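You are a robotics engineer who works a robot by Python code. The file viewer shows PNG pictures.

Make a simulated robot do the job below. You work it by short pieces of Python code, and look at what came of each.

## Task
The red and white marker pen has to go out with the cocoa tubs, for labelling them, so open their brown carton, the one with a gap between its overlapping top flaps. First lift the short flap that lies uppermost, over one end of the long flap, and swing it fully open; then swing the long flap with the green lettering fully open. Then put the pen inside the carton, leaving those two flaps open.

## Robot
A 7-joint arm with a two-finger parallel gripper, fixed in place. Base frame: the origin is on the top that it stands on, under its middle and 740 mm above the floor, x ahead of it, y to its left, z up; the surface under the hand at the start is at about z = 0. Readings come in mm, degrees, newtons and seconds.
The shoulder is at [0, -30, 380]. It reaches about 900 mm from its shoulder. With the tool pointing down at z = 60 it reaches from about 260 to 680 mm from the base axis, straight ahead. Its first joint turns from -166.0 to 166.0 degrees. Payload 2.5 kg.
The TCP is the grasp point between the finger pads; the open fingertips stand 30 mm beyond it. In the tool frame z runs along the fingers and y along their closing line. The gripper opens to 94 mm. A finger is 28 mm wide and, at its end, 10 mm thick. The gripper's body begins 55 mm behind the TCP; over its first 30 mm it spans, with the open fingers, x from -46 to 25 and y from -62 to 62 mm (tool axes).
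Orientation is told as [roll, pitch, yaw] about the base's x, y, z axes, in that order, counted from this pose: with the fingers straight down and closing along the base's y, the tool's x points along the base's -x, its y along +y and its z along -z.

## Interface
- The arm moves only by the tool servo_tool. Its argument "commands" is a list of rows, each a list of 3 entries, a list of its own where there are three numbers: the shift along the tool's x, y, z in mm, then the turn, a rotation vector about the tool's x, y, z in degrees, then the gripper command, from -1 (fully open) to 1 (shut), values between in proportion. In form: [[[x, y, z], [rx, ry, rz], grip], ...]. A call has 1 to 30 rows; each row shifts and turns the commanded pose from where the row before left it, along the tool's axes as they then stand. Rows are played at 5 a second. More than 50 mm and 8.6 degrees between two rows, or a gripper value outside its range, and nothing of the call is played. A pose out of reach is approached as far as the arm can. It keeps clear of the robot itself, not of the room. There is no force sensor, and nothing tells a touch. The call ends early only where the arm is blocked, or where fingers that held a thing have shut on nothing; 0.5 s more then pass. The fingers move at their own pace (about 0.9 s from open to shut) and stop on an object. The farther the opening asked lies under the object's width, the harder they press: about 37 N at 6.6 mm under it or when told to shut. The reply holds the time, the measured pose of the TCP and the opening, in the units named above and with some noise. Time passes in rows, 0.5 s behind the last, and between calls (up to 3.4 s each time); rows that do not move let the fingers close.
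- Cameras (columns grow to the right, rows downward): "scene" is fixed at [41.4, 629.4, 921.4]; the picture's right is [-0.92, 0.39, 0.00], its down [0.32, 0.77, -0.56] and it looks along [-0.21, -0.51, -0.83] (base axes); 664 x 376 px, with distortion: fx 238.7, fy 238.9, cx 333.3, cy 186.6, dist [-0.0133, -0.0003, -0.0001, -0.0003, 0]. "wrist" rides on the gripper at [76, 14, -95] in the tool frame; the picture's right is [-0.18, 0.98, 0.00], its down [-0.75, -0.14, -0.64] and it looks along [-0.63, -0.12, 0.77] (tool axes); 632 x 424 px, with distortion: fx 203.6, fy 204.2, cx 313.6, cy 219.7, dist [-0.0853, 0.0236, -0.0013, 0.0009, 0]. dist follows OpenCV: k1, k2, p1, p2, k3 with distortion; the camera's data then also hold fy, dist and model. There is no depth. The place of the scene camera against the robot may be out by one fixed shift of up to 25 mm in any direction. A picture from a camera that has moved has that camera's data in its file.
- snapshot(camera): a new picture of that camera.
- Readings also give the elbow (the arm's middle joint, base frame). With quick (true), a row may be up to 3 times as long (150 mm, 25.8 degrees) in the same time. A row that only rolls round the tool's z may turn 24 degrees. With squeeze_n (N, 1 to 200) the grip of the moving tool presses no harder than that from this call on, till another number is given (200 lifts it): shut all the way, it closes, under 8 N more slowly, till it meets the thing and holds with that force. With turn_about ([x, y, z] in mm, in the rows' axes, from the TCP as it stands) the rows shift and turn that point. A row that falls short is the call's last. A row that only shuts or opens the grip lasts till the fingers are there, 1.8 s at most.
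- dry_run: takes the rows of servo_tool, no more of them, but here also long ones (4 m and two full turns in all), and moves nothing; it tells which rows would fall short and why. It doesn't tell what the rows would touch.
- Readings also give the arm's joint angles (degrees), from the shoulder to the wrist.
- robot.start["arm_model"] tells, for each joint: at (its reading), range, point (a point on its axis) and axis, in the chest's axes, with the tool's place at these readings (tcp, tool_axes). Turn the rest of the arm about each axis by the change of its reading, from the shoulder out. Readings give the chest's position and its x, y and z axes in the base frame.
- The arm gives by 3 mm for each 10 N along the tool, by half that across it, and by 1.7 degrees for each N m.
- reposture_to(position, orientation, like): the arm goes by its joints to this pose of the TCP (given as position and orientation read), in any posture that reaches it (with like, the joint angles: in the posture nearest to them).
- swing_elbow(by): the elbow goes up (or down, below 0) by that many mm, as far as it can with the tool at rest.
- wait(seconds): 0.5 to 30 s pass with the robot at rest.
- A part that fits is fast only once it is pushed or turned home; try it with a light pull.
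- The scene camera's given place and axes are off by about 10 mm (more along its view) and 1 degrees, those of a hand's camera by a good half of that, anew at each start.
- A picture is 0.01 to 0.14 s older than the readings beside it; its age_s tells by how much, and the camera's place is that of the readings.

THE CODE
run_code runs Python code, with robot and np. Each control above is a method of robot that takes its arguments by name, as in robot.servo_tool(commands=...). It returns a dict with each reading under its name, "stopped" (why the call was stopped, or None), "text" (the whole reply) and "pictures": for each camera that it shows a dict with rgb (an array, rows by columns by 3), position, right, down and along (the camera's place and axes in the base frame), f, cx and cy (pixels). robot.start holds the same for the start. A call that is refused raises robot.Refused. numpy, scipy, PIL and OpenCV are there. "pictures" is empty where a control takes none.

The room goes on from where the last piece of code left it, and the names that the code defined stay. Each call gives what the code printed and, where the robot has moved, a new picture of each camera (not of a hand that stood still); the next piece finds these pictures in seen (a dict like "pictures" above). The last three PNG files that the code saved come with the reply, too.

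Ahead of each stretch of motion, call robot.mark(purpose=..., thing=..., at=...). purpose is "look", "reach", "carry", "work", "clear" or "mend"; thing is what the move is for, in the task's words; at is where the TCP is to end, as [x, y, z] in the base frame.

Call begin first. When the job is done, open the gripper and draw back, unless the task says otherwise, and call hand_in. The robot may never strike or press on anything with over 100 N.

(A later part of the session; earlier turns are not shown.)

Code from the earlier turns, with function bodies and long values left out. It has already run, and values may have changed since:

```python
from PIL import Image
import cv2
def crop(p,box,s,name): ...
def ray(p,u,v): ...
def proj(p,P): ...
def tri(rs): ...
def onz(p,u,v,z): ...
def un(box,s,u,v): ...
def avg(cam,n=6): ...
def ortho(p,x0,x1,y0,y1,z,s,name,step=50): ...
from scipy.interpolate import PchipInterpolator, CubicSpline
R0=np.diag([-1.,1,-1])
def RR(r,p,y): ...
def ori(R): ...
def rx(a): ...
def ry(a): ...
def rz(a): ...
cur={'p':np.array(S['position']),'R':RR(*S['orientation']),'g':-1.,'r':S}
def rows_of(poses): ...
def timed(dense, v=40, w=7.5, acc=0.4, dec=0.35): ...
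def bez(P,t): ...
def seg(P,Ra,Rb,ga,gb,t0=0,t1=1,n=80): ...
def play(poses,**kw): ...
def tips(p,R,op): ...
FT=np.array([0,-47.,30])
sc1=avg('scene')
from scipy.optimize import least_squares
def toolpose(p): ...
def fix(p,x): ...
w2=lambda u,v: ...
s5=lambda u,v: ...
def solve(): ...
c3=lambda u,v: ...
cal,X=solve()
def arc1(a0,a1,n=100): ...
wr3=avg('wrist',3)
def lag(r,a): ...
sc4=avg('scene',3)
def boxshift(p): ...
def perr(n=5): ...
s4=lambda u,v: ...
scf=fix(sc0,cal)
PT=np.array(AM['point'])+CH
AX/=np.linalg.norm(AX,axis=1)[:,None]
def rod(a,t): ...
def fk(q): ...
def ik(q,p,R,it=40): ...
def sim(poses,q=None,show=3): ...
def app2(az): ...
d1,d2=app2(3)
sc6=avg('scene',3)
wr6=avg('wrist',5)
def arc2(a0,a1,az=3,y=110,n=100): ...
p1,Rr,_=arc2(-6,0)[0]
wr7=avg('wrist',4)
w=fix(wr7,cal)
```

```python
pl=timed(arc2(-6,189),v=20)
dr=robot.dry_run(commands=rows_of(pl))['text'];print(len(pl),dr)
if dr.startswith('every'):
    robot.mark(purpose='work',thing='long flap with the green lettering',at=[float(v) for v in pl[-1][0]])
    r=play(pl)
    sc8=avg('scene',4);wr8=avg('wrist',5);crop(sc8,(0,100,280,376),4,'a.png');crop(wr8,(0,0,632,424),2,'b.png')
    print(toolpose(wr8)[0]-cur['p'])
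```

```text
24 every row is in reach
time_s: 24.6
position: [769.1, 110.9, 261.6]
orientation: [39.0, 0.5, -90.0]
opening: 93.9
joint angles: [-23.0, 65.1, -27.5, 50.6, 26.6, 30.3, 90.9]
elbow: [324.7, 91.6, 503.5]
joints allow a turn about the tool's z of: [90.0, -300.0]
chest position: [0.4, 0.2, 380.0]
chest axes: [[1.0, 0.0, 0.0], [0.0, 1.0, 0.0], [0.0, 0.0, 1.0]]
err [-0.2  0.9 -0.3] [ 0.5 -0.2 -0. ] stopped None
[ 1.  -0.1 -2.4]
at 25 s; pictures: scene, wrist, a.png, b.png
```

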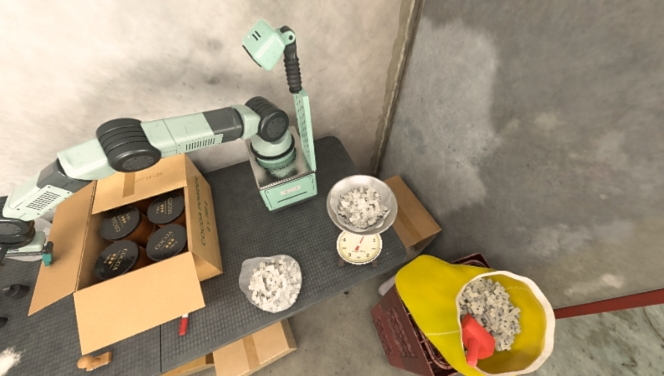

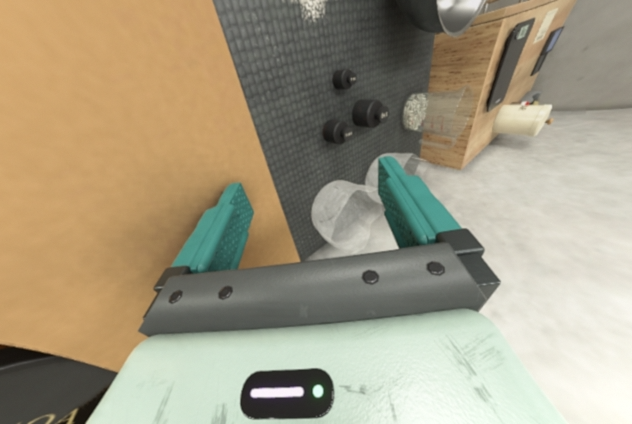

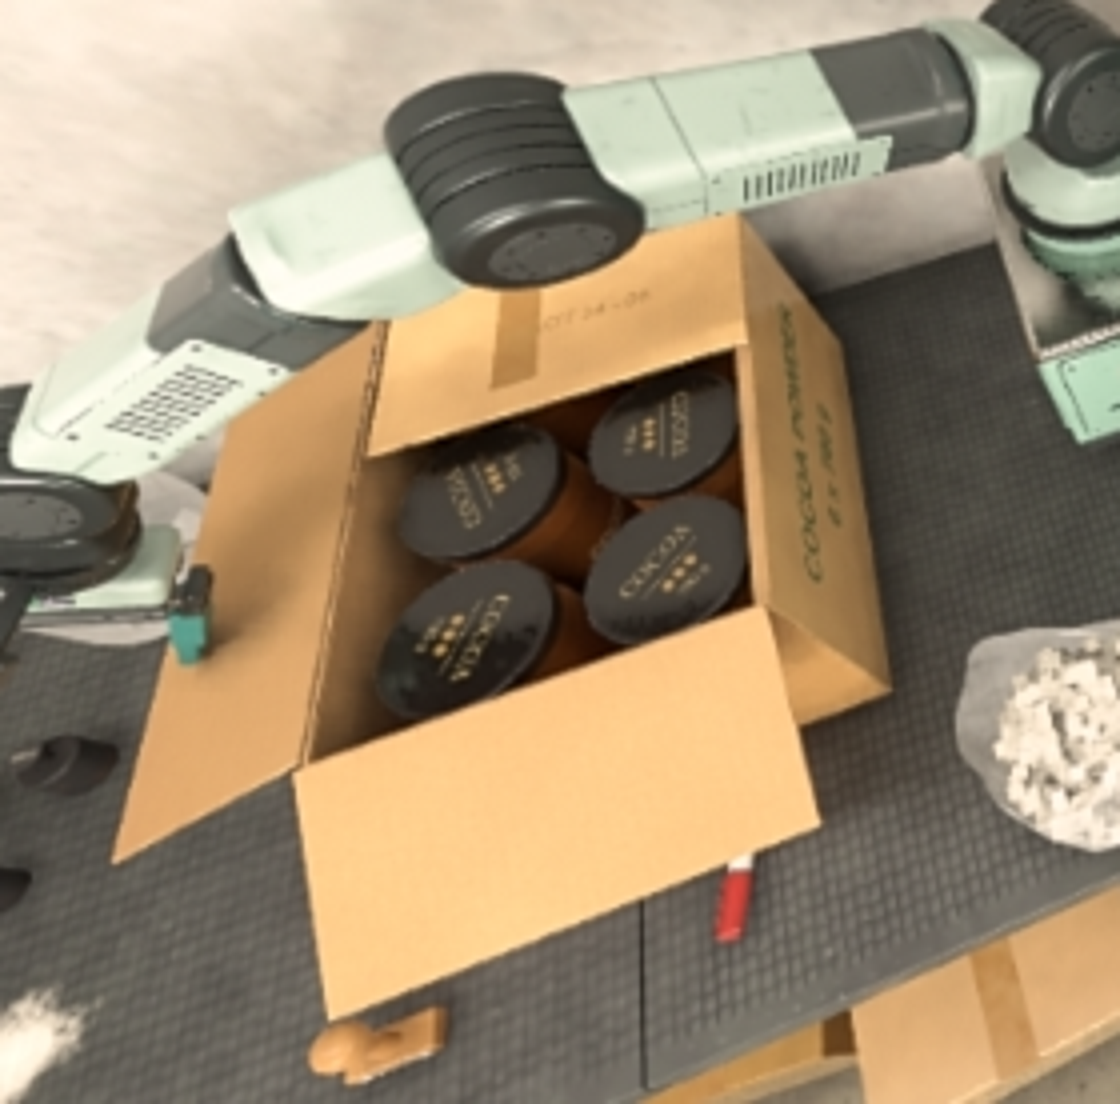

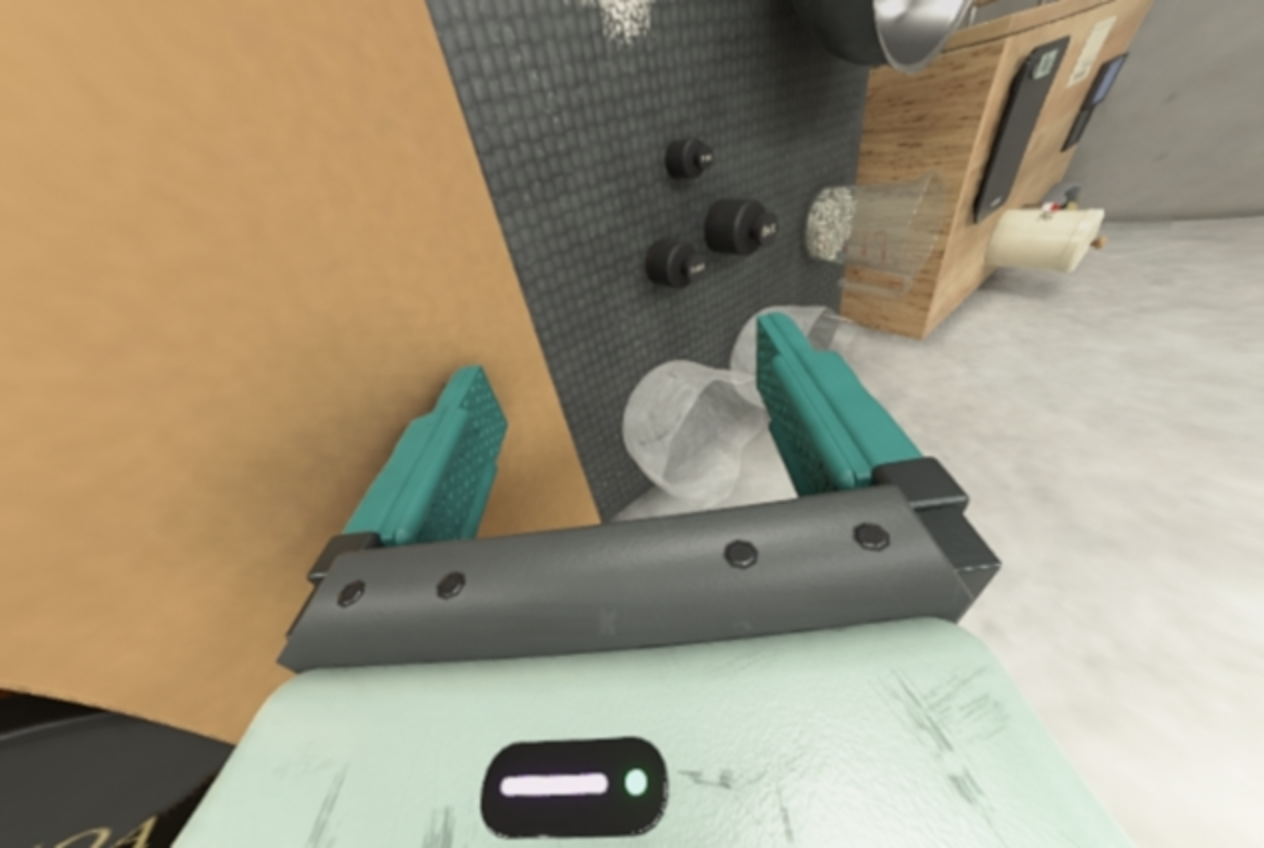

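```python
s=fix(sc8,cal);w=fix(wr8,cal)
Hc=onz(s,*s4(302,765),229);print('hinge',Hc,'D',onz(s,*s4(764,606),233),'C',onz(s,*s4(294,772),233))
o,d=ray(s,*s4(113,863));Q=o+d*(Hc[1]+1-o[1])/d[1];print(Q,np.linalg.norm(Q-Hc),180-np.degrees(np.arctan2(Q[2]-229,Q[0]-Hc[0])))
ow,da=ray(w,*w2(427,0));_,db=ray(w,*w2(600,518));n=np.cross(da,db);Q=o+d*((ow-o)@n)/(d@n);print(Q,np.linalg.norm(Q-Hc),180-np.degrees(np.arctan2(Q[2]-229,Q[0]-Hc[0])))
print('short flap corners',onz(s,*s4(820,823),178),onz(s,*s4(330,1020),178))
ortho(s,300,680,-30,300,199,3,'a.png')
# surface points of hand and forearm
def boxpts(lo,hi,n=4):
    g=np.array(np.meshgrid(*[np.linspace(a,b,n) for a,b in zip(lo,hi)])).reshape(3,-1).T;return g
def cyl(c,a,r,h0,h1,nh=5,na=14):
    u=np.cross(a,[.3,.5,.8]);u/=np.linalg.norm(u);v=np.cross(a,u)
    return np.array([c+a*h+r*(u*np.cos(t)+v*np.sin(t)) for h in np.linspace(h0,h1,nh) for t in np.linspace(0,2*np.pi,na,endpoint=False)])
HAND=np.vstack([boxpts([-46,-62,-85],[25,62,-55]),boxpts([-46,-54,-120],[28,54,-85]),cyl(np.zeros(3),np.array([0,0,1.]),42,-150,-120,3),boxpts([62,-4,-125],[104,32,-82],3)])
L6=cyl(PT[5],AX[6],46,20,60,3); L5=np.vstack([cyl(PT[5],AX[5],40,-52,52,7),cyl(PT[5],AX[4],52,-260,-35,14)])
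def body(q):
    p,R,P,A,L=fk(q)
    return np.vstack([HAND@R.T+p,L6@L[5][0].T+L[5][1],L5@L[4][0].T+L[4][1]])
for nm,p_,q in(('b.png',sc1,[23.5,26.2,14.0,115.5,54.1,65.6,-46.1]),('c.png',sc4,[-31.9,35.2,9.6,87.1,24.9,42.0,22.4])):
    im=np.array(Image.fromarray(p_['rgb']).crop((0,0,300,376)).resize((900,1128),Image.BICUBIC))
    for u,v in proj(fix(p_,cal),body(q)): cv2.circle(im,(int((u+.5)*3),int((v+.5)*3)),1,(255,0,0),-1)
    Image.fromarray(im).save(nm)
```

```text
hinge [633.5 257.  229. ] D [328.  264.5 233. ] C [634.4 262.3 233. ]
[781.8 258.  190.4] 153.26266265356665 194.58468500313887
[784.6 256.6 187.7] 156.6399680834647 195.27486226319172
short flap corners [328.3 412.3 178. ] [636.4 411.8 178. ]
at 25 s; pictures: a.png, b.png, c.png
```

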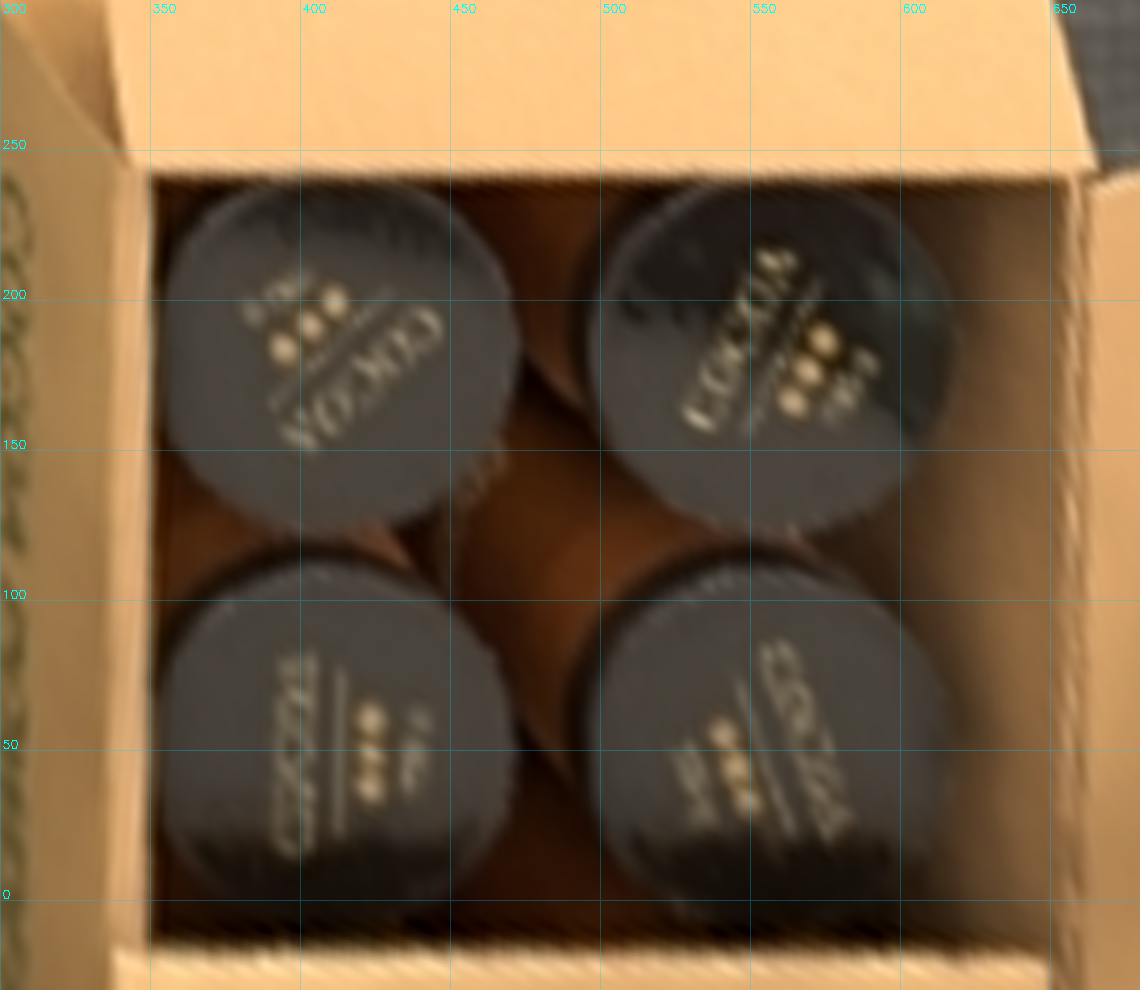

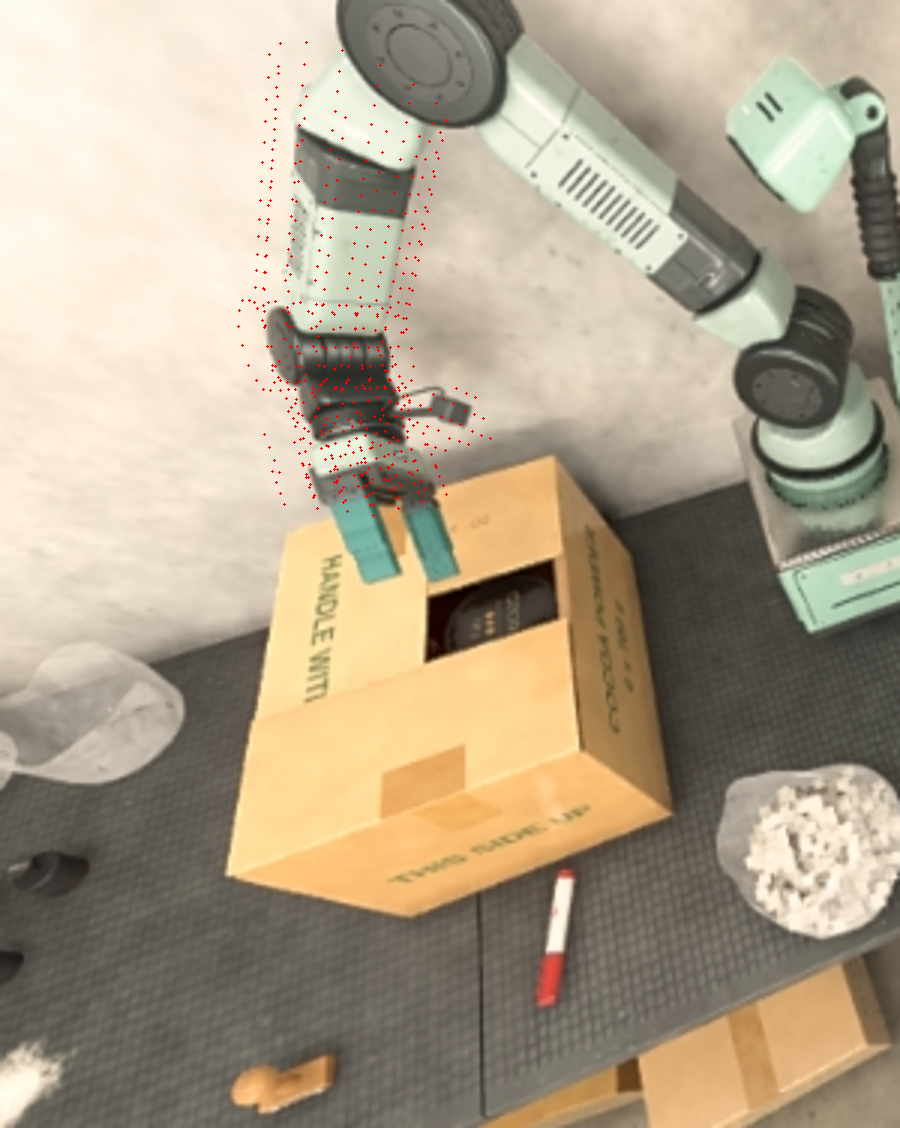

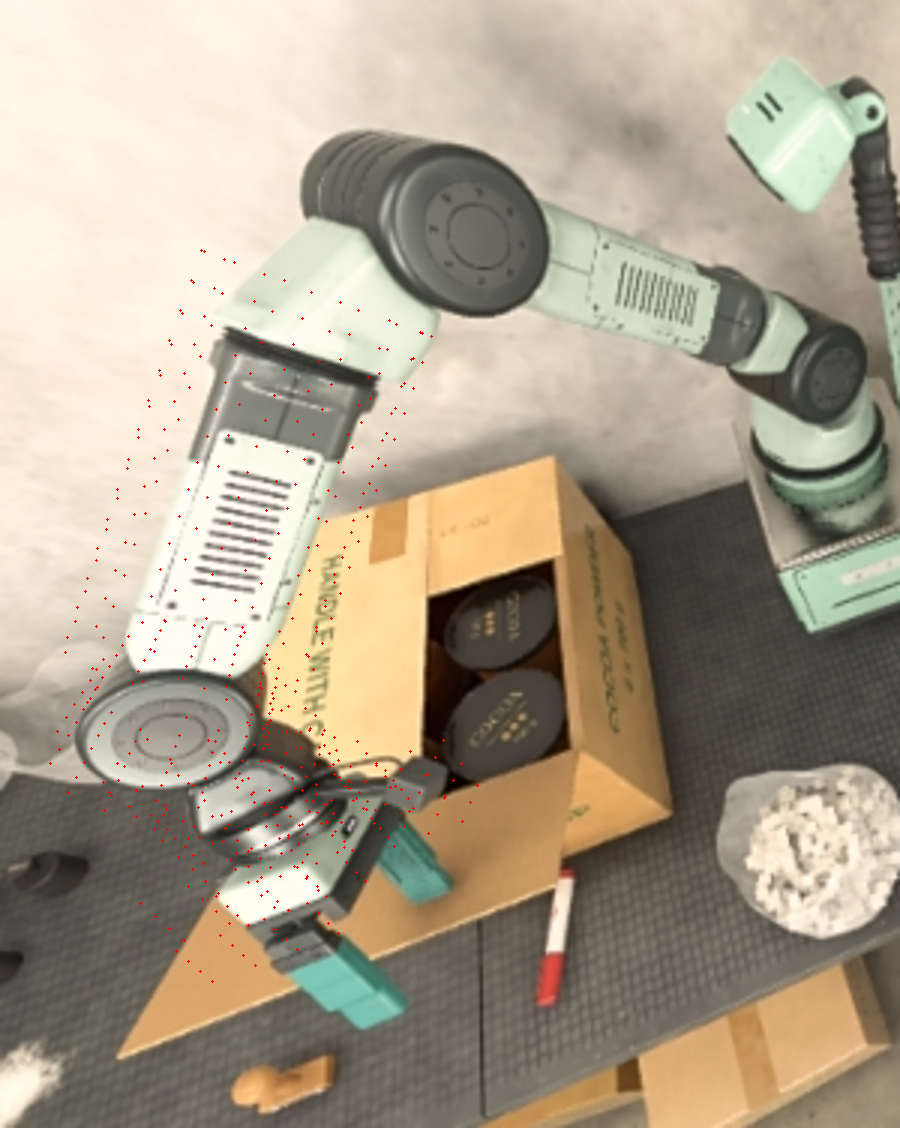

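```python
L6=cyl(PT[5],AX[6],43,20,60,5); L5=np.vstack([cyl(PT[5],AX[5],34,-48,48,9),cyl(PT[5],AX[4],44,-260,-35,22)])
fu=np.array([0,148,-55.]);fl=np.linalg.norm(fu);fu/=fl;fn=np.array([0,-fu[2],fu[1]])
def dbox(P,lo,hi):
    d=np.maximum(np.array(lo)-P,P-np.array(hi));return np.linalg.norm(np.maximum(d,0),axis=1)+np.minimum(d.max(1),0)
def clearP(B):
    F=B-[0,264,233];F=np.stack([F[:,0],F@fu,F@fn],1)
    bag=np.maximum(np.hypot(B[:,0]-140,B[:,1]-385)-95,B[:,2]-200)
    return np.array([dbox(F,[328,0,-3],[637,fl,3]).min(),dbox(B,[328,-162,0],[636,265,235]).min(),bag.min(),B[:,2].min()])
def clear(q): return clearP(body(q))
pa=np.array([444.7,285.9,9.5]);pb=np.array([477,421.4,9.5]);pu=(pb-pa)/np.linalg.norm(pb-pa);print(np.degrees(np.arctan2(pu[1],pu[0])))
def graspR(psi,th,ph): return rz(psi)@rx(ph)@ry(th)@rz(180)@R0   # back of the tool leans toward azimuth psi, camera on that side
def grasp(s,psi,th,ph,zc=2.5,half=14):
    R=graspR(psi,th,ph); c=pb-pu*s
    cs=np.array([R@[14,b*(half+7),30] for b in(-1,1)]); z=zc-cs[:,2].min()
    k=R@np.array([14,0,30.]); h=9.5-(z+k[2]); t=np.radians(th)
    mid=k+np.array([np.cos(np.radians(psi)),np.sin(np.radians(psi)),0])*h*(np.tan(t)-1/np.tan(t))/2
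    p=c-mid;p[2]=z;return p,R
q0=np.array([-50,65,-5,55,15,45,100.])
for s_ in(35,50,68):
  for th in(28,33,38,43):
    for psi,ph in((105,0),(105,-6),(112,0),(112,-5),(120,0),(120,-4),(128,0)):
        p,R=grasp(s_,psi,th,ph);wd=np.linalg.norm(p-205*R[:,2]-PT[1])
        if wd>692: continue
        q,e=ik(q0,p,R,150);c=clear(q)
        if c[0]>5: print(s_,th,psi,ph,round(wd),q,c)
```

```text
76.59225893978764
35 33 112 -5 683 [-59.7  91.1 -29.3  33.   -0.2  72.  125.6] [10.8 94.2 48.6 48.7]
35 33 120 0 684 [-58.9  91.3 -27.2  31.9  -2.3  72.2 116.8] [12.  90.6 50.9 47.4]
35 33 120 -4 671 [-62.   87.5 -28.8  42.2  -2.2  63.8 119.6] [ 6.1 86.4 52.6 48.5]
35 33 128 0 669 [-61.8  86.8 -27.1  43.5  -4.4  62.  111.7] [ 5.6 83.5 51.6 47.4]
35 38 120 -4 680 [-62.3  91.4 -30.9  35.2  -3.9  70.1 121.7] [17.9 93.4 39.8 36.5]
35 38 128 0 676 [-62.9  89.9 -29.5  38.9  -6.2  66.4 114.1] [17.4 89.5 38.3 35.3]
35 43 120 -4 691 [-61.1  97.  -32.9  23.8  -5.8  78.8 123.1] [16.7 95.1 25.  24.2]
35 43 128 0 683 [-63.3  93.7 -31.7  32.8  -8.   71.7 115.9] [20.  95.7 26.7 23. ]
50 38 112 -5 681 [-61.2  91.8 -31.3  34.4  -1.9  73.7 127.1] [11.9 87.1 41.3 36.7]
50 38 120 0 680 [-61.1  91.  -29.5  35.9  -4.1  71.9 118.6] [11.4 82.6 40.9 35.4]
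50 38 120 -4 667 [-64.1  88.1 -31.2  44.4  -3.9  64.6 121.7] [ 5.8 78.8 42.8 36.5]
50 38 128 0 662 [-64.4  86.9 -29.8  47.2  -6.2  61.4 114.3] [ 5.2 74.9 40.7 35.3]
50 43 120 0 689 [-60.6  95.9 -31.5  26.7  -6.   79.1 120. ] [14.1 89.4 28.8 23. ]
50 43 120 -4 677 [-64.2  92.  -33.1  37.7  -5.6  70.9 123.6] [18.  85.8 31.  24.2]
50 43 128 0 670 [-65.4  90.1 -32.   42.8  -7.9  65.8 116.5] [16.8 81.1 30.4 23. ]
68 43 105 -6 691 [-58.9  97.  -33.3  23.9  -1.8  85.1 133.1] [ 8.2 79.3 30.6 24.7]
68 43 112 0 691 [-58.3  97.1 -31.3  23.6  -3.9  84.6 124.4] [ 6.8 76.7 30.6 23. ]
68 43 112 -5 677 [-63.1  92.1 -33.3  37.6  -3.4  74.4 128.6] [10.9 77.1 32.9 24.4]
68 43 120 0 673 [-63.6  90.7 -31.7  40.8  -5.9  71.  120.5] [10.8 71.9 34.8 23. ]
68 43 120 -4 661 [-66.4  88.6 -33.5  47.7  -5.5  64.9 123.8] [ 5.4 68.3 32.  24.2]
at 25 s; pictures: none, as the robot has not moved
```

```python
OP=66.;GO=1-2*OP/94
def fing(op): return np.vstack([boxpts([-14,op/2,-50],[14,op/2+10,30],5),boxpts([-14,-op/2-10,-50],[14,-op/2,30],5)])
FI=fing(OP)
def dpen(P):
    t=np.clip((P-pa)@pu,0,140);return np.linalg.norm(P-pa-t[:,None]*pu,axis=1).min()-10
GA=np.array([116,40,-3.]);gp,gR=grasp(50,*GA);print(gp)
def kp(k): return k[:3],graspR(*k[3:])
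def fromW(W,ang): return np.r_[np.array(W)+205*graspR(*ang)[:,2],ang]
K=np.array([fromW(W,a_) for W,a_ in(((420,440,520),(100,0,0)),((390,485,470),(100,0,0)),((375,500,410),(100,0,0)),((370,503,355),(102,3,0)),((365,505,305),(105,9,0)),((365,507,270),(108,18,0)),((368,507,245),(112,28,-1)),((378,503,222),(115,36,-2)),((388,497,206),(116,39,-3)))]+[np.r_[gp,GA]])
def dense(K,n=12,g=GO):
    cs=PchipInterpolator(np.arange(len(K)),K);return [(*kp(cs(t)),g) for t in np.linspace(0,len(K)-1,n*(len(K)-1)+1)]
def lead(K):
    nud=arc2(189,192.5,n=8);p0,Ra,_=nud[-1];p1,Rb=kp(K[0]);t=K[1,:3]-K[0,:3];t/=np.linalg.norm(t)
    return nud,seg([p0,p0+[-30,0,110],p1-t*140,p1],Ra,Rb,-1,GO,0,1)
def posts(K):
    nud,l=lead(K);q=sim(timed(l,v=15,w=3),show=0)[-1];Q=sim(dense(K,4),q,0);return np.array(Q[::4])
def report(k,q):
    p,R=kp(k);q,e=ik(q,p,R);Fp=FI@R.T+p
    return np.minimum(clear(q),np.r_[clearP(Fp)[:3],99]),np.linalg.norm(p-205*R[:,2]-PT[1]),dpen(Fp),Fp[:,2].min()
import time;t0=time.time()
for rep in range(2):
    Q=posts(K);K0=K.copy()
    def pen_(k,i):
        c,wd,dp,zt=report(k,Q[i]);want=np.interp(i,[5,9],[24,15])
        return np.r_[3*max(0,want-c[0]),max(0,35-c[2]),max(0,22-c[3]),3*max(0,wd-682),3*max(0,np.interp(i,[6,8],[18,8])-dp),3*max(0,np.interp(i,[6,8],[30,14])-zt)]
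    W_=np.array([1,1,1,2.5,2.5,2.5]);cache={}
    def res(x):
        Kx=np.vstack([K0[:1],x.reshape(-1,6),K0[-1:]]);r=[]
        for i in range(1,len(Kx)-1):
            key=(i,Kx[i].tobytes())
            if key not in cache: cache[key]=pen_(Kx[i],i)
            r.append(cache[key])
        return np.concatenate(r+[.35*(np.diff(Kx,2,axis=0)*W_).ravel(),.12*((Kx-K0)*W_).ravel()])
    so=least_squares(lambda x:res(x-1000),K0[1:-1].ravel()+1000,diff_step=2e-4,max_nfev=25)
    K=np.vstack([K0[:1],(so.x-1000).reshape(-1,6),K0[-1:]])
Q=posts(K)
for k,q in zip(K,Q): print(k,q,*[np.round(v,1) for v in report(k,q)])
print(time.time()-t0)
```

```text
[459.7 380.7  35.5]
[420. 440. 315. 100.   0.   0.] [-59.8  53.5 -26.4  55.7  21.7  75.  117.4] [ 99.6 161.7 147.3  99. ] 645.3 266.0 285.0
[397.9 465.1 261.6  99.5   2.9  -0.4] [-63.4  58.7 -26.7  55.2  21.2  71.9 121.8] [ 59.2 169.2 116.   99. ] 646.4 218.4 230.6
[379.9 482.2 211.8  99.5   7.1  -1.3] [-66.4  64.9 -27.7  52.   19.9  71.2 126.2] [ 44.9 172.3  95.   99. ] 653.1 179.3 179.4
[369.4 485.9 169.1 100.4  13.9  -3.2] [-69.   71.5 -29.8  47.4  17.1  73.  130.3] [ 53.4 179.   84.9  99. ] 662.0 147.7 134.3
[368.  474.6 134.6 102.4  23.4  -6.5] [-71.5  77.9 -33.4  43.3  12.6  75.9 133.7] [ 38.6 176.4  77.1  99. ] 669.0 119.2 96.8
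[376.9 450.9 104.5 105.4  34.  -10.9] [-73.6  83.7 -37.7  41.8   7.7  77.2 136.6] [ 24.  148.2  66.5  99. ] 671.4 85.5 64.3
[395.3 418.3  76.5 108.4  43.  -14. ] [-74.4  88.7 -41.3  42.6   3.7  76.4 138.3] [ 21.3 111.9  33.1  64.8] 670.2 46.4 35.5
[418.5 388.1  59.9 109.5  48.4 -12.6] [-71.5  92.5 -42.5  39.7   1.7  78.3 136.7] [17.3 79.8 21.4 36.3] 674.5 19.4 20.8
[444.3 376.3  47.5 114.5  47.   -5.4] [-66.7  93.9 -40.5  35.6   0.9  77.7 126.9] [15.2 65.3 25.1 27.1] 679.9 7.9 12.8
[459.7 380.7  35.5 116.   40.   -3. ] [-62.8  93.8 -37.5  32.9   3.   74.7 121.9] [16.3 70.2 34.8 31.3] 683.0 6.8 1.3
4.3289477825164795
at 25 s; pictures: none, as the robot has not moved
```

```python
GA=np.array([116,40,-3.]);gp,gR=grasp(48,*GA,zc=3.5);K[-1]=np.r_[gp,GA]
K[0]=[425,440,300,98,0,0]
for rep in range(3):
    Q=posts(K);K0=K.copy();cache={}
    def pen_(k,i):
        c,wd,dp,zt=report(k,Q[i]);want=np.interp(i,[5,9],[20,14])
        return np.r_[3*max(0,want-c[0]),max(0,40-c[2]),max(0,22-c[3]),3*max(0,wd-683),3*max(0,np.interp(i,[6,8],[18,8])-dp),3*max(0,np.interp(i,[6,8],[30,14])-zt),5*max(0,k[4]-41),5*max(0,-6-k[5])]
    so=least_squares(lambda x:res(x-1000),K0[1:-1].ravel()+1000,diff_step=2e-4,max_nfev=25)
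    K=np.vstack([K0[:1],(so.x-1000).reshape(-1,6),K0[-1:]])
Q=posts(K)
for k,q in zip(K,Q): print(k,q,*[np.round(v,1) for v in report(k,q)])
nud,l=lead(K);D=dense(K)
vf=lambda p: np.interp(p[2],[60,300],[16,42])
pl=timed(l+D,v=vf,w=5.5);Qs=sim(pl,show=0)
for (p,R,g),q in zip(pl,Qs): print(p,ori(R),clear(q),clearP(FI@R.T+p),round(dpen(FI@R.T+p),1))
print(len(pl),robot.dry_run(commands=rows_of(timed(l+D,v=32,w=6)))['text'])
```

```text
[425. 440. 300.  98.   0.   0.] [-59.4  54.9 -26.6  55.6  22.4  73.7 118.9] [ 86.1 159.1 151.9  99. ] 645.5 250.8 270.0
[399.5 464.4 257.9  98.8   3.9  -1. ] [-63.8  59.4 -27.4  54.8  20.8  71.9 122.8] [ 55.5 168.1 113.2  99. ] 647.2 215.0 226.3
[380.1 481.1 213.1  99.8   9.1  -2.3] [-67.2  65.4 -28.7  51.3  18.7  72.1 127. ] [ 42.8 173.   93.8  99. ] 654.5 181.1 179.6
[369.5 484.6 170.8 101.   16.3  -3.9] [-69.5  72.5 -30.7  45.6  15.7  75.1 130.9] [ 50.9 179.7  84.3  99. ] 665.2 149.5 135.2
[368.6 473.1 134.4 102.7  25.3  -5.2] [-70.4  79.7 -33.3  39.2  12.1  79.9 133.6] [ 39.  174.3  79.5  99. ] 675.3 118.1 97.5
[377.5 449.5 102.4 104.5  34.   -6. ] [-70.   86.1 -35.8  34.3   8.7  83.9 134.5] [ 22.6 146.8  66.6  99. ] 681.5 80.8 65.4
[394.  423.   73.9 106.4  39.7  -6.4] [-68.9  90.5 -37.6  32.7   6.2  84.2 133.8] [ 17.9 117.7  42.7  70. ] 683.3 42.4 37.3
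[416.3 404.7  57.2 108.4  41.2  -6.4] [-67.2  92.3 -38.4  32.9   4.9  81.4 131.7] [15.  98.  33.6 50. ] 683.1 13.7 20.8
[446.3 390.5  49.1 111.7  41.5  -6.4] [-64.7  93.5 -39.   32.2   3.6  78.  128. ] [13.  82.  34.7 41.2] 683.8 7.1 12.7
[460.2 382.4  36.5 116.   40.   -3. ] [-62.6  94.2 -37.8  31.6   3.3  75.6 121.8] [17.  72.  33.9 32.3] 684.4 7.3 2.3
[763.1 111.5 268.1] [ 36.9  -0.1 -89.7] [130.   59.6 275.6 274.8] [159.7  78.5 521.1 218.3] 390.5
[747.3 121.8 292.5] [ 33.7  -0.3 -89. ] [140.4  74.5 286.9 303.7] [152.6  81.4 503.4 243.6] 387.2
[721.9 143.  315.7] [ 30.2  -0.5 -88.3] [138.2  97.  296.9 331.9] [129.5  71.5 472.7 268. ] 375.5
[694.6 168.1 332.3] [ 27.1  -0.6 -87.7] [138.9 117.7 305.4 352.7] [103.4  60.9 439.  285.8] 361.4
[666.7 195.  344.3] [ 24.4  -0.6 -87.1] [141.5 133.6 310.2 368.6] [ 85.9  64.2 404.3 299.1] 347.7
[638.4 222.9 352.9] [ 21.8  -0.7 -86.5] [146.5 145.7 312.3 380.7] [ 79.2  74.  369.5 309. ] 335.3
[610.1 251.3 358.6] [ 19.3  -0.7 -86. ] [154.  154.9 298.6 389.7] [ 80.1  80.9 335.1 315.9] 325.1
[581.7 280.2 361.5] [ 16.8  -0.7 -85.5] [160.8 161.5 267.7 395.9] [ 84.7  85.5 301.6 320.2] 316.2
[553.3 309.3 361.6] [ 14.4  -0.6 -85. ] [164.4 165.1 240.1 399.3] [ 90.3  91.1 269.2 321.8] 308.7
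[525.1 338.3 358.7] [ 11.8  -0.6 -84.4] [165.8 166.6 215.2 399.6] [ 98.9 102.1 238.7 320.4] 302.1
[497.1 367.1 352.2] [  9.2  -0.5 -83.9] [168.5 169.3 196.4 396.4] [104.2 116.4 210.6 315.6] 296.2
[469.9 395.  341. ] [  6.3  -0.4 -83.3] [170.4 172.2 188.7 388.7] [105.  132.3 186.  306.3] 288.8
[444.3 421.  323.2] [  3.1  -0.2 -82.6] [166.  173.3 174.7 374.7] [ 99.3 147.7 166.9 290.9] 275.6
[422.7 442.3 296.6] [  0.1  -0.3 -81.9] [151.6 169.8 151.4 351.4] [ 83.7 160.4 149.9 266.5] 247.7
[404.5 459.8 267.5] [  0.8  -2.9 -81.4] [132.2 168.  121.5 320.3] [ 62.1 173.  135.2 236.2] 222.7
[389.9 473.4 238.1] [  1.6  -6.  -80.9] [111.6 169.9 102.4 288.5] [ 46.1 184.8 124.9 205.7] 199.8
[378.8 481.6 209. ] [  2.5  -9.6 -80.5] [ 89.8 173.2  92.6 256.3] [ 42.8 190.9 117.4 175.2] 178.0
[370.8 484.3 180.8] [  3.6 -14.3 -80.2] [ 69.2 177.6  85.4 224.1] [ 48.4 191.  111.1 145.8] 157.2
[369.  482.3 156.4] [  4.7 -19.5 -80. ] [ 52.9 180.5  83.1 195. ] [ 52.5 186.2 108.8 120.3] 137.6
[368.6 473.8 135.9] [  5.7 -24.7 -79.8] [ 39.8 177.2  79.8 166.2] [ 53.1 175.2 105.1  99.1] 119.5
[371.7 462.2 117.6] [  6.6 -29.8 -79.7] [ 29.1 170.2  78.6 136.3] [ 52.1 161.3 103.4  80.5] 100.2
[377.5 449.6 102.4] [  7.3 -33.7 -79.6] [ 22.6 160.8  66.6 111.9] [ 51.  146.9 104.1  65.4] 80.9
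[383.7 437.7  88.9] [  7.8 -36.7 -79.4] [ 21.5 151.2  54.7  91.4] [ 53.6 133.6 106.1  52.1] 63.2
[391.2 426.5  77.3] [  8.2 -39.  -79. ] [ 18.3 141.5  45.1  74.6] [ 59.6 121.4 110.   40.7] 47.3
[400.4 416.6  67.6] [  8.4 -40.1 -78.4] [ 16.9 131.8  38.8  62.2] [ 66.2 110.8 116.6  31.1] 32.6
[411.2 408.1  59.8] [  8.5 -40.8 -77.6] [ 15.4 123.1  34.5  52.9] [ 70.4 101.7 124.9  23.4] 18.8
[423.7 400.7  54.9] [  8.5 -41.  -76.5] [ 12.  114.6  32.9  47.4] [ 72.8  93.6 134.9  18.5] 8.9
[437.6 394.5  51.8] [  8.6 -41.1 -75.1] [ 10.  106.9  32.4  44.1] [ 74.3  86.7 146.8  15.5] 4.9
[450.6 388.2  46.6] [  8.2 -41.1 -72.8] [12.7 98.2 33.6 39. ] [ 78.5  79.3 157.9  10.4] 9.0
[458.  384.   40.2] [  5.6 -40.4 -68.8] [15.7 91.5 34.4 34.5] [ 85.4  74.  164.8   5.1] 11.6
[460.2 382.4  36.5] [  3.9 -39.9 -66.5] [17.  88.8 33.8 32.3] [ 89.6  72.  167.    2.3] 7.3
Traceback (most recent call last):
  File "code23", line 17, in <module>
    print(len(pl),robot.dry_run(commands=rows_of(timed(l+D,v=32,w=6)))['text'])
                  ~~~~~~~~~~~~~^^^^^^^^^^^^^^^^^^^^^^^^^^^^^^^^^^^^^^^
Refused: the rows must be a list of 1 to 30 entries
at 25 s; pictures: none, as the robot has not moved
```

```python
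OP=80.;GO=1-2*OP/94;FI=fing(OP)
nud,l=lead(K);D=dense(K,g=GO)[:12*5+1]
pn=timed(nud,v=10,acc=1,dec=1);pl=timed(l+D,v=vf,w=5.5)
dr=robot.dry_run(commands=rows_of(pn+pl+[(*kp(k),GO) for k in K[6:]]))['text'];print(len(pn),len(pl),dr)
if dr.startswith('every'):
    robot.mark(purpose='work',thing='long flap with the green lettering',at=[float(v) for v in pn[-1][0]])
    r=play(pn)
    if not r['stopped']:
        robot.mark(purpose='reach',thing='red and white marker pen',at=[float(v) for v in gp])
        r=play(pl)
    sc9=avg('scene',4);wr9=avg('wrist',6);crop(sc9,(40,176,320,376),4,'a.png');crop(wr9,(0,0,632,424),2,'b.png')
    print(toolpose(wr9)[0]-cur['p'],clear(r['joint angles']))
```

```text
1 23 every row is in reach
time_s: 25.2
position: [767.4, 110.5, 253.8]
orientation: [39.0, 0.5, -90.0]
opening: 93.8
joint angles: [-23.1, 65.3, -27.1, 51.4, 26.7, 29.2, 90.6]
elbow: [322.3, 91.8, 502.9]
joints allow a turn about the tool's z of: [90.0, -310.0]
chest position: [0.4, 0.2, 380.0]
chest axes: [[1.0, 0.0, 0.0], [0.0, 1.0, 0.0], [0.0, 0.0, 1.0]]
err [-0.7  0.5 -0.6] [ 0.5 -0.5 -0. ] stopped None
time_s: 30.2
position: [376.8, 451.8, 101.2]
orientation: [7.7, -33.8, -79.7]
opening: 80.1
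joint angles: [-69.5, 86.2, -34.2, 33.3, 7.0, 84.2, 135.3]
elbow: [147.6, 305.7, 373.9]
joints allow a turn about the tool's z of: [40.0, -320.0]
chest position: [0.4, 0.2, 380.0]
chest axes: [[1.0, 0.0, 0.0], [0.0, 1.0, 0.0], [0.0, 0.0, 1.0]]
err [-0.7  2.3 -1.2] [ 0.  -0.4  0.1] stopped None
[ 0.2  1.4 -1.5] [ 24.4 162.9  66.3 111.9]
at 30 s; pictures: scene, wrist, a.png, b.png
```

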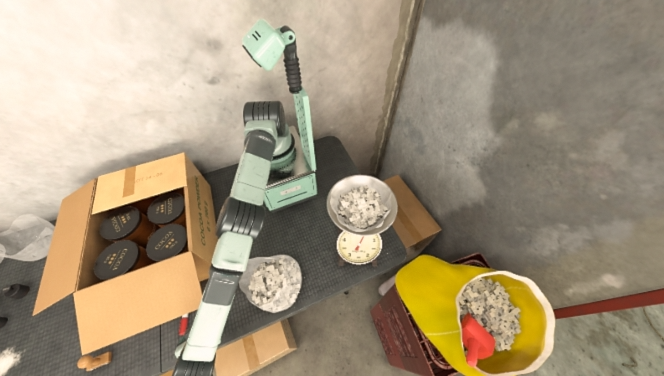

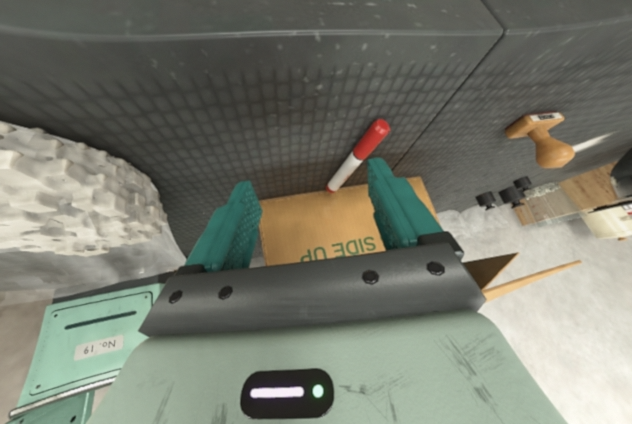

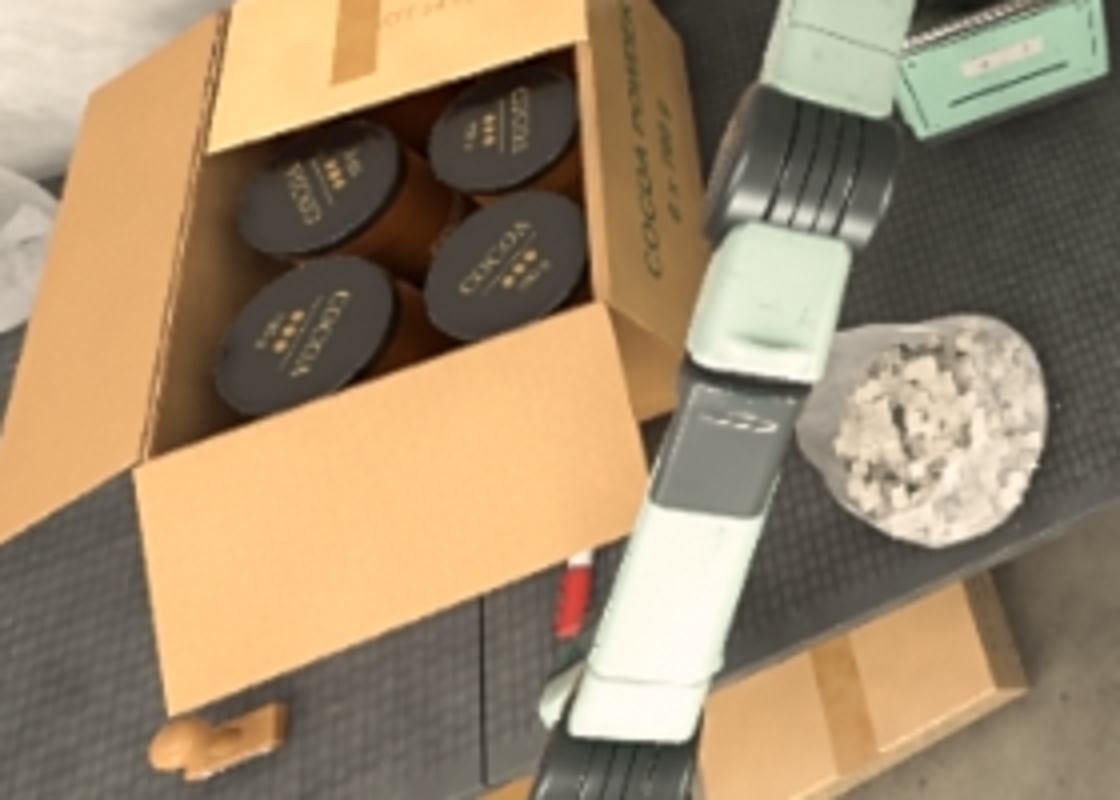

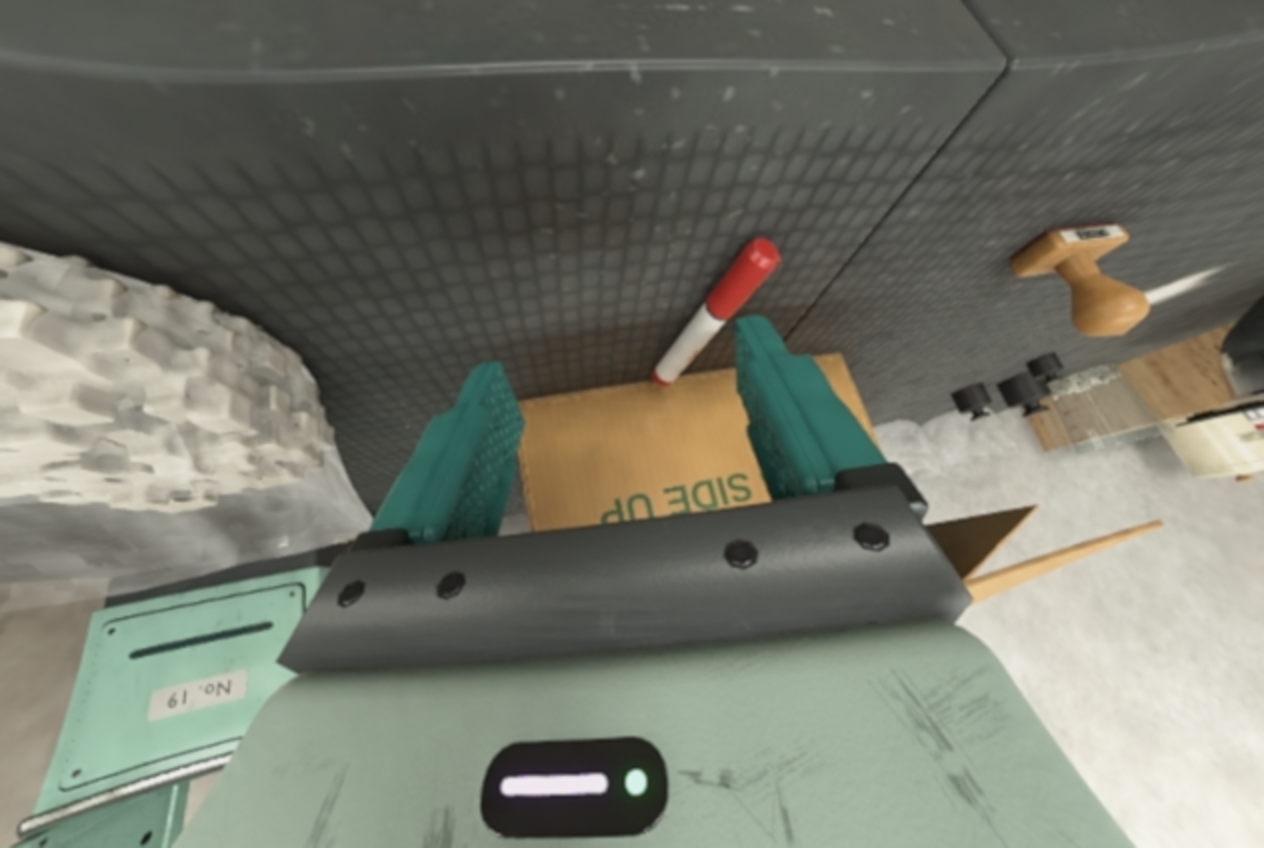

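```python
w=fix(wr9,cal)
for nm,a,b in(('cap end',(765,251),(660,1024)),('cap joint',(716,309),(676,937)),('tail',(660,380),(695,802))):
    print(nm,tri([ray(w,*w2(*a)),ray(scf,*s5(*b))]),onz(w,*w2(*a),9.5))
s9=lambda u,v: un((40,176),4,u,v)
print('seam',tri([ray(w,*w2(1009,63)),ray(fix(sc9,cal),*s9(485,784))]))
print('box corner',onz(w,*w2(842,353),0),'flap corner',tri([ray(w,*w2(1037,506)),ray(fix(sc9,cal),*s9(170,716))]))
print('long flap corner',tri([ray(w,*w2(1162,523)),ray(fix(sc9,cal),31,314)]))
ortho(w,380,560,250,470,9.5,4,'a.png',step=20);ortho(scf,380,560,250,470,9.5,4,'b.png',step=20)
Image.fromarray(np.hstack([np.array(Image.open('a.png')),np.array(Image.open('b.png'))])).save('a.png')
crop(wr9,(300,100,420,210),8,'b.png')
```

```text
cap end (array([471.3, 421.8,  16. ]), [np.float64(2.153679565806275), np.float64(2.153679565806332)]) [474.7 414.4   9.5]
cap joint (array([461.6, 372.8,  12.1]), [np.float64(0.41669273835695003), np.float64(0.4166927383569572)]) [463.3 369.    9.5]
tail (array([443.2, 288.7,  12.4]), [np.float64(0.05854166142760388), np.float64(0.05854166142754768)]) [445.1 282.3   9.5]
seam (array([545.9, 494.5,  -0.1]), [np.float64(3.9821430425226714), np.float64(3.9821430425224715)])
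box corner [631.7 260.    0. ] flap corner (array([626.7, 392.1, 168.6]), [np.float64(23.26008209994983), np.float64(23.26008209994982)])
long flap corner (array([776.2, 290.4, 204.4]), [np.float64(30.352336849325233), np.float64(30.35233684932525)])
at 30 s; pictures: a.png, b.png
```

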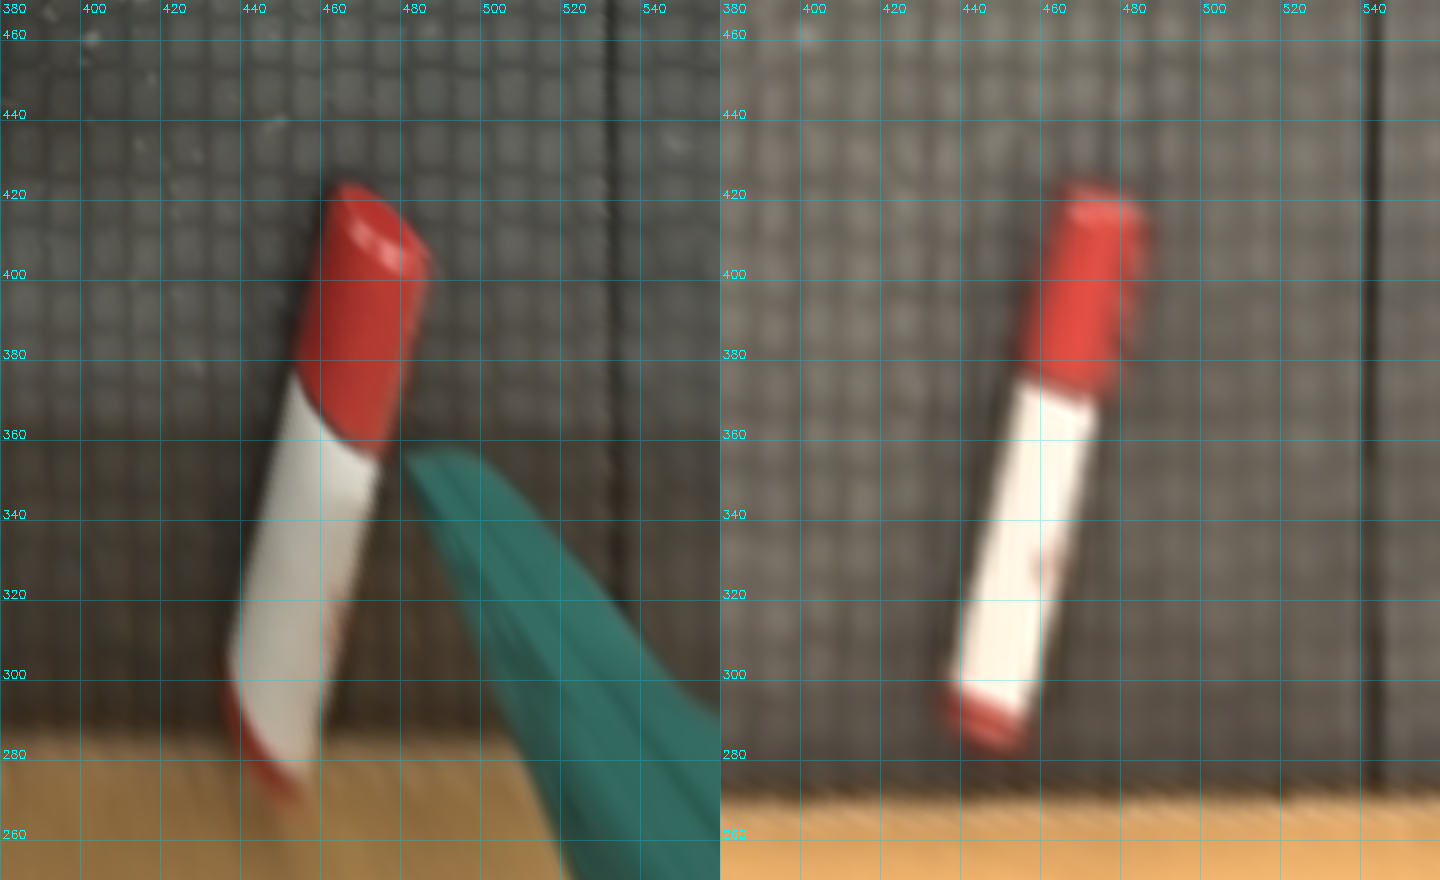

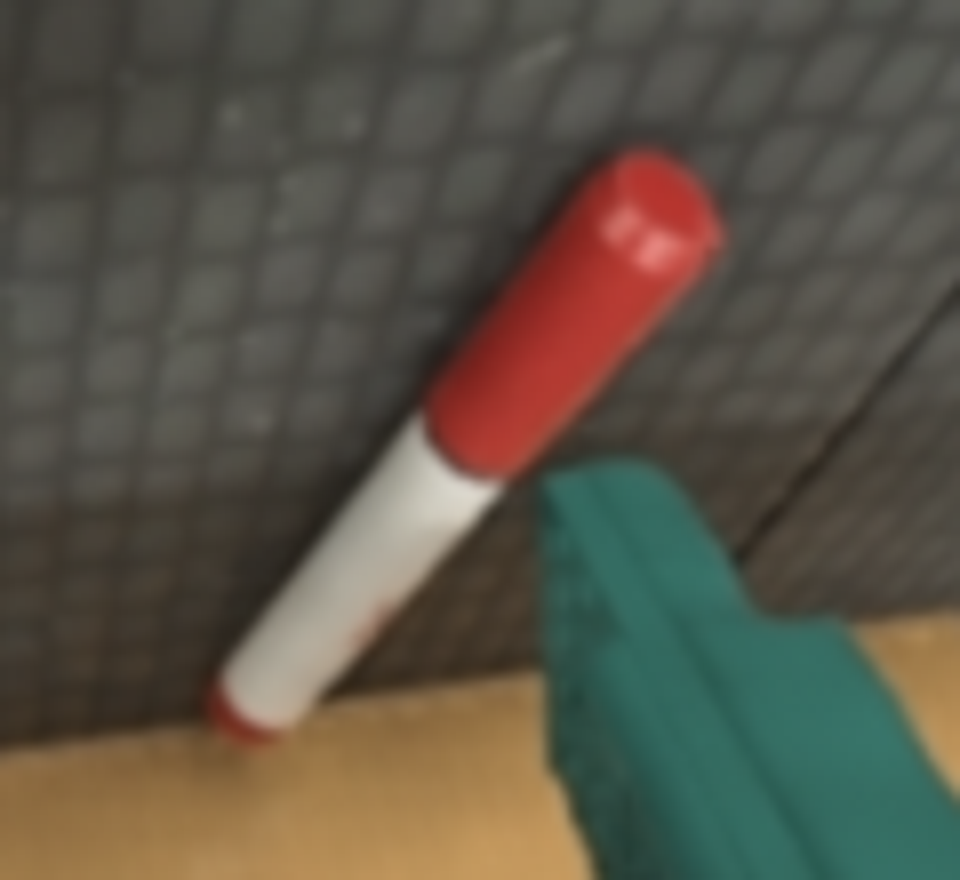

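```python
pa=np.array([444.7,284.,9.5]);pb=np.array([475.5,418,9.5]);pu=(pb-pa)/np.linalg.norm(pb-pa)
GA=np.array([117,40,-2.5]);gp,gR=grasp(47,*GA,zc=4.0);gp=gp+[-.3,-1.2,0];K[-1]=np.r_[gp,GA]
K[8,:2]+=[-1,-1.5]
D=dense(K,g=GO)[12*5:]
D=[(p,R,np.interp(i,[len(D)-8,len(D)-1],[GO,1-2*68/94])) for i,(p,R,g) in enumerate(D)]
pl=timed(D,v=15,w=4);Qs=sim(pl,show=0)
for (p,R,g),q in zip(pl,Qs):
    Fp=fing((1-g)*47)@R.T+p;print(p,clear(q),clearP(Fp)[3].round(1),round(dpen(Fp),1))
dr=robot.dry_run(commands=rows_of(pl))['text'];print(dr)
if dr.startswith('every'):
    r=play(pl)
    sc10=avg('scene',3);wr10=avg('wrist',6);crop(sc10,(40,176,320,376),4,'a.png');crop(wr10,(200,90,430,290),5,'b.png')
    print(toolpose(wr10)[0]-cur['p'],clear(r['joint angles']),tips(*toolpose(wr10),r['opening']))
```

```text
[379.3 445.9  98.1] [ 22.1 157.9  64.2 105.3] 60.3 72.6
[383.3 438.4  89.7] [ 21.5 151.8  54.8  92.6] 52.1 61.2
[389.3 429.   79.9] [ 19.3 143.8  46.3  78.1] 42.4 47.3
[396.9 420.   70.9] [ 17.8 135.2  41.4  66.2] 33.5 34.0
[406.4 411.8  62.9] [ 16.8 126.9  35.9  56.5] 25.6 21.4
[417.5 404.   56.8] [ 14.6 118.4  34.   49.5] 19.6 11.5
[430.2 397.   53.3] [ 10.  110.3  35.6  45.7] 16.2 6.9
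[443.  390.4  50. ] [ 12.  101.9  33.   42.2] 12.9 10.6
[453.7 383.3  43.5] [13.1 91.7 36.  36.8] 7.4 16.2
[457.9 380.   39.1] [14.  86.4 34.9 34. ] 4.5 11.6
[459.2 378.7  36.9] [13.6 84.3 34.5 32.7] 3.0 7.9
every row is in reach
time_s: 33.0
position: [459.7, 379.9, 36.3]
orientation: [3.8, -39.8, -65.5]
opening: 68.0
joint angles: [-63.0, 92.7, -35.7, 34.8, 1.1, 73.1, 121.5]
elbow: [184.6, 284.5, 332.1]
joints allow a turn about the tool's z of: [60.0, -310.0]
chest position: [0.4, 0.2, 380.0]
chest axes: [[1.0, 0.0, 0.0], [0.0, 1.0, 0.0], [0.0, 0.0, 1.0]]
err [ 0.5  1.2 -0.6] [ 0.3 -0.3 -0.1] stopped None
[ 0.9  1.1 -2.8] [15.2 86.2 34.8 32.5] [[435.1 357.7   0.4]
 [444.  338.1  18.2]
 [495.7 388.5   3.8]
 [504.6 368.8  21.7]]
at 33 s; pictures: scene, wrist, a.png, b.png
```

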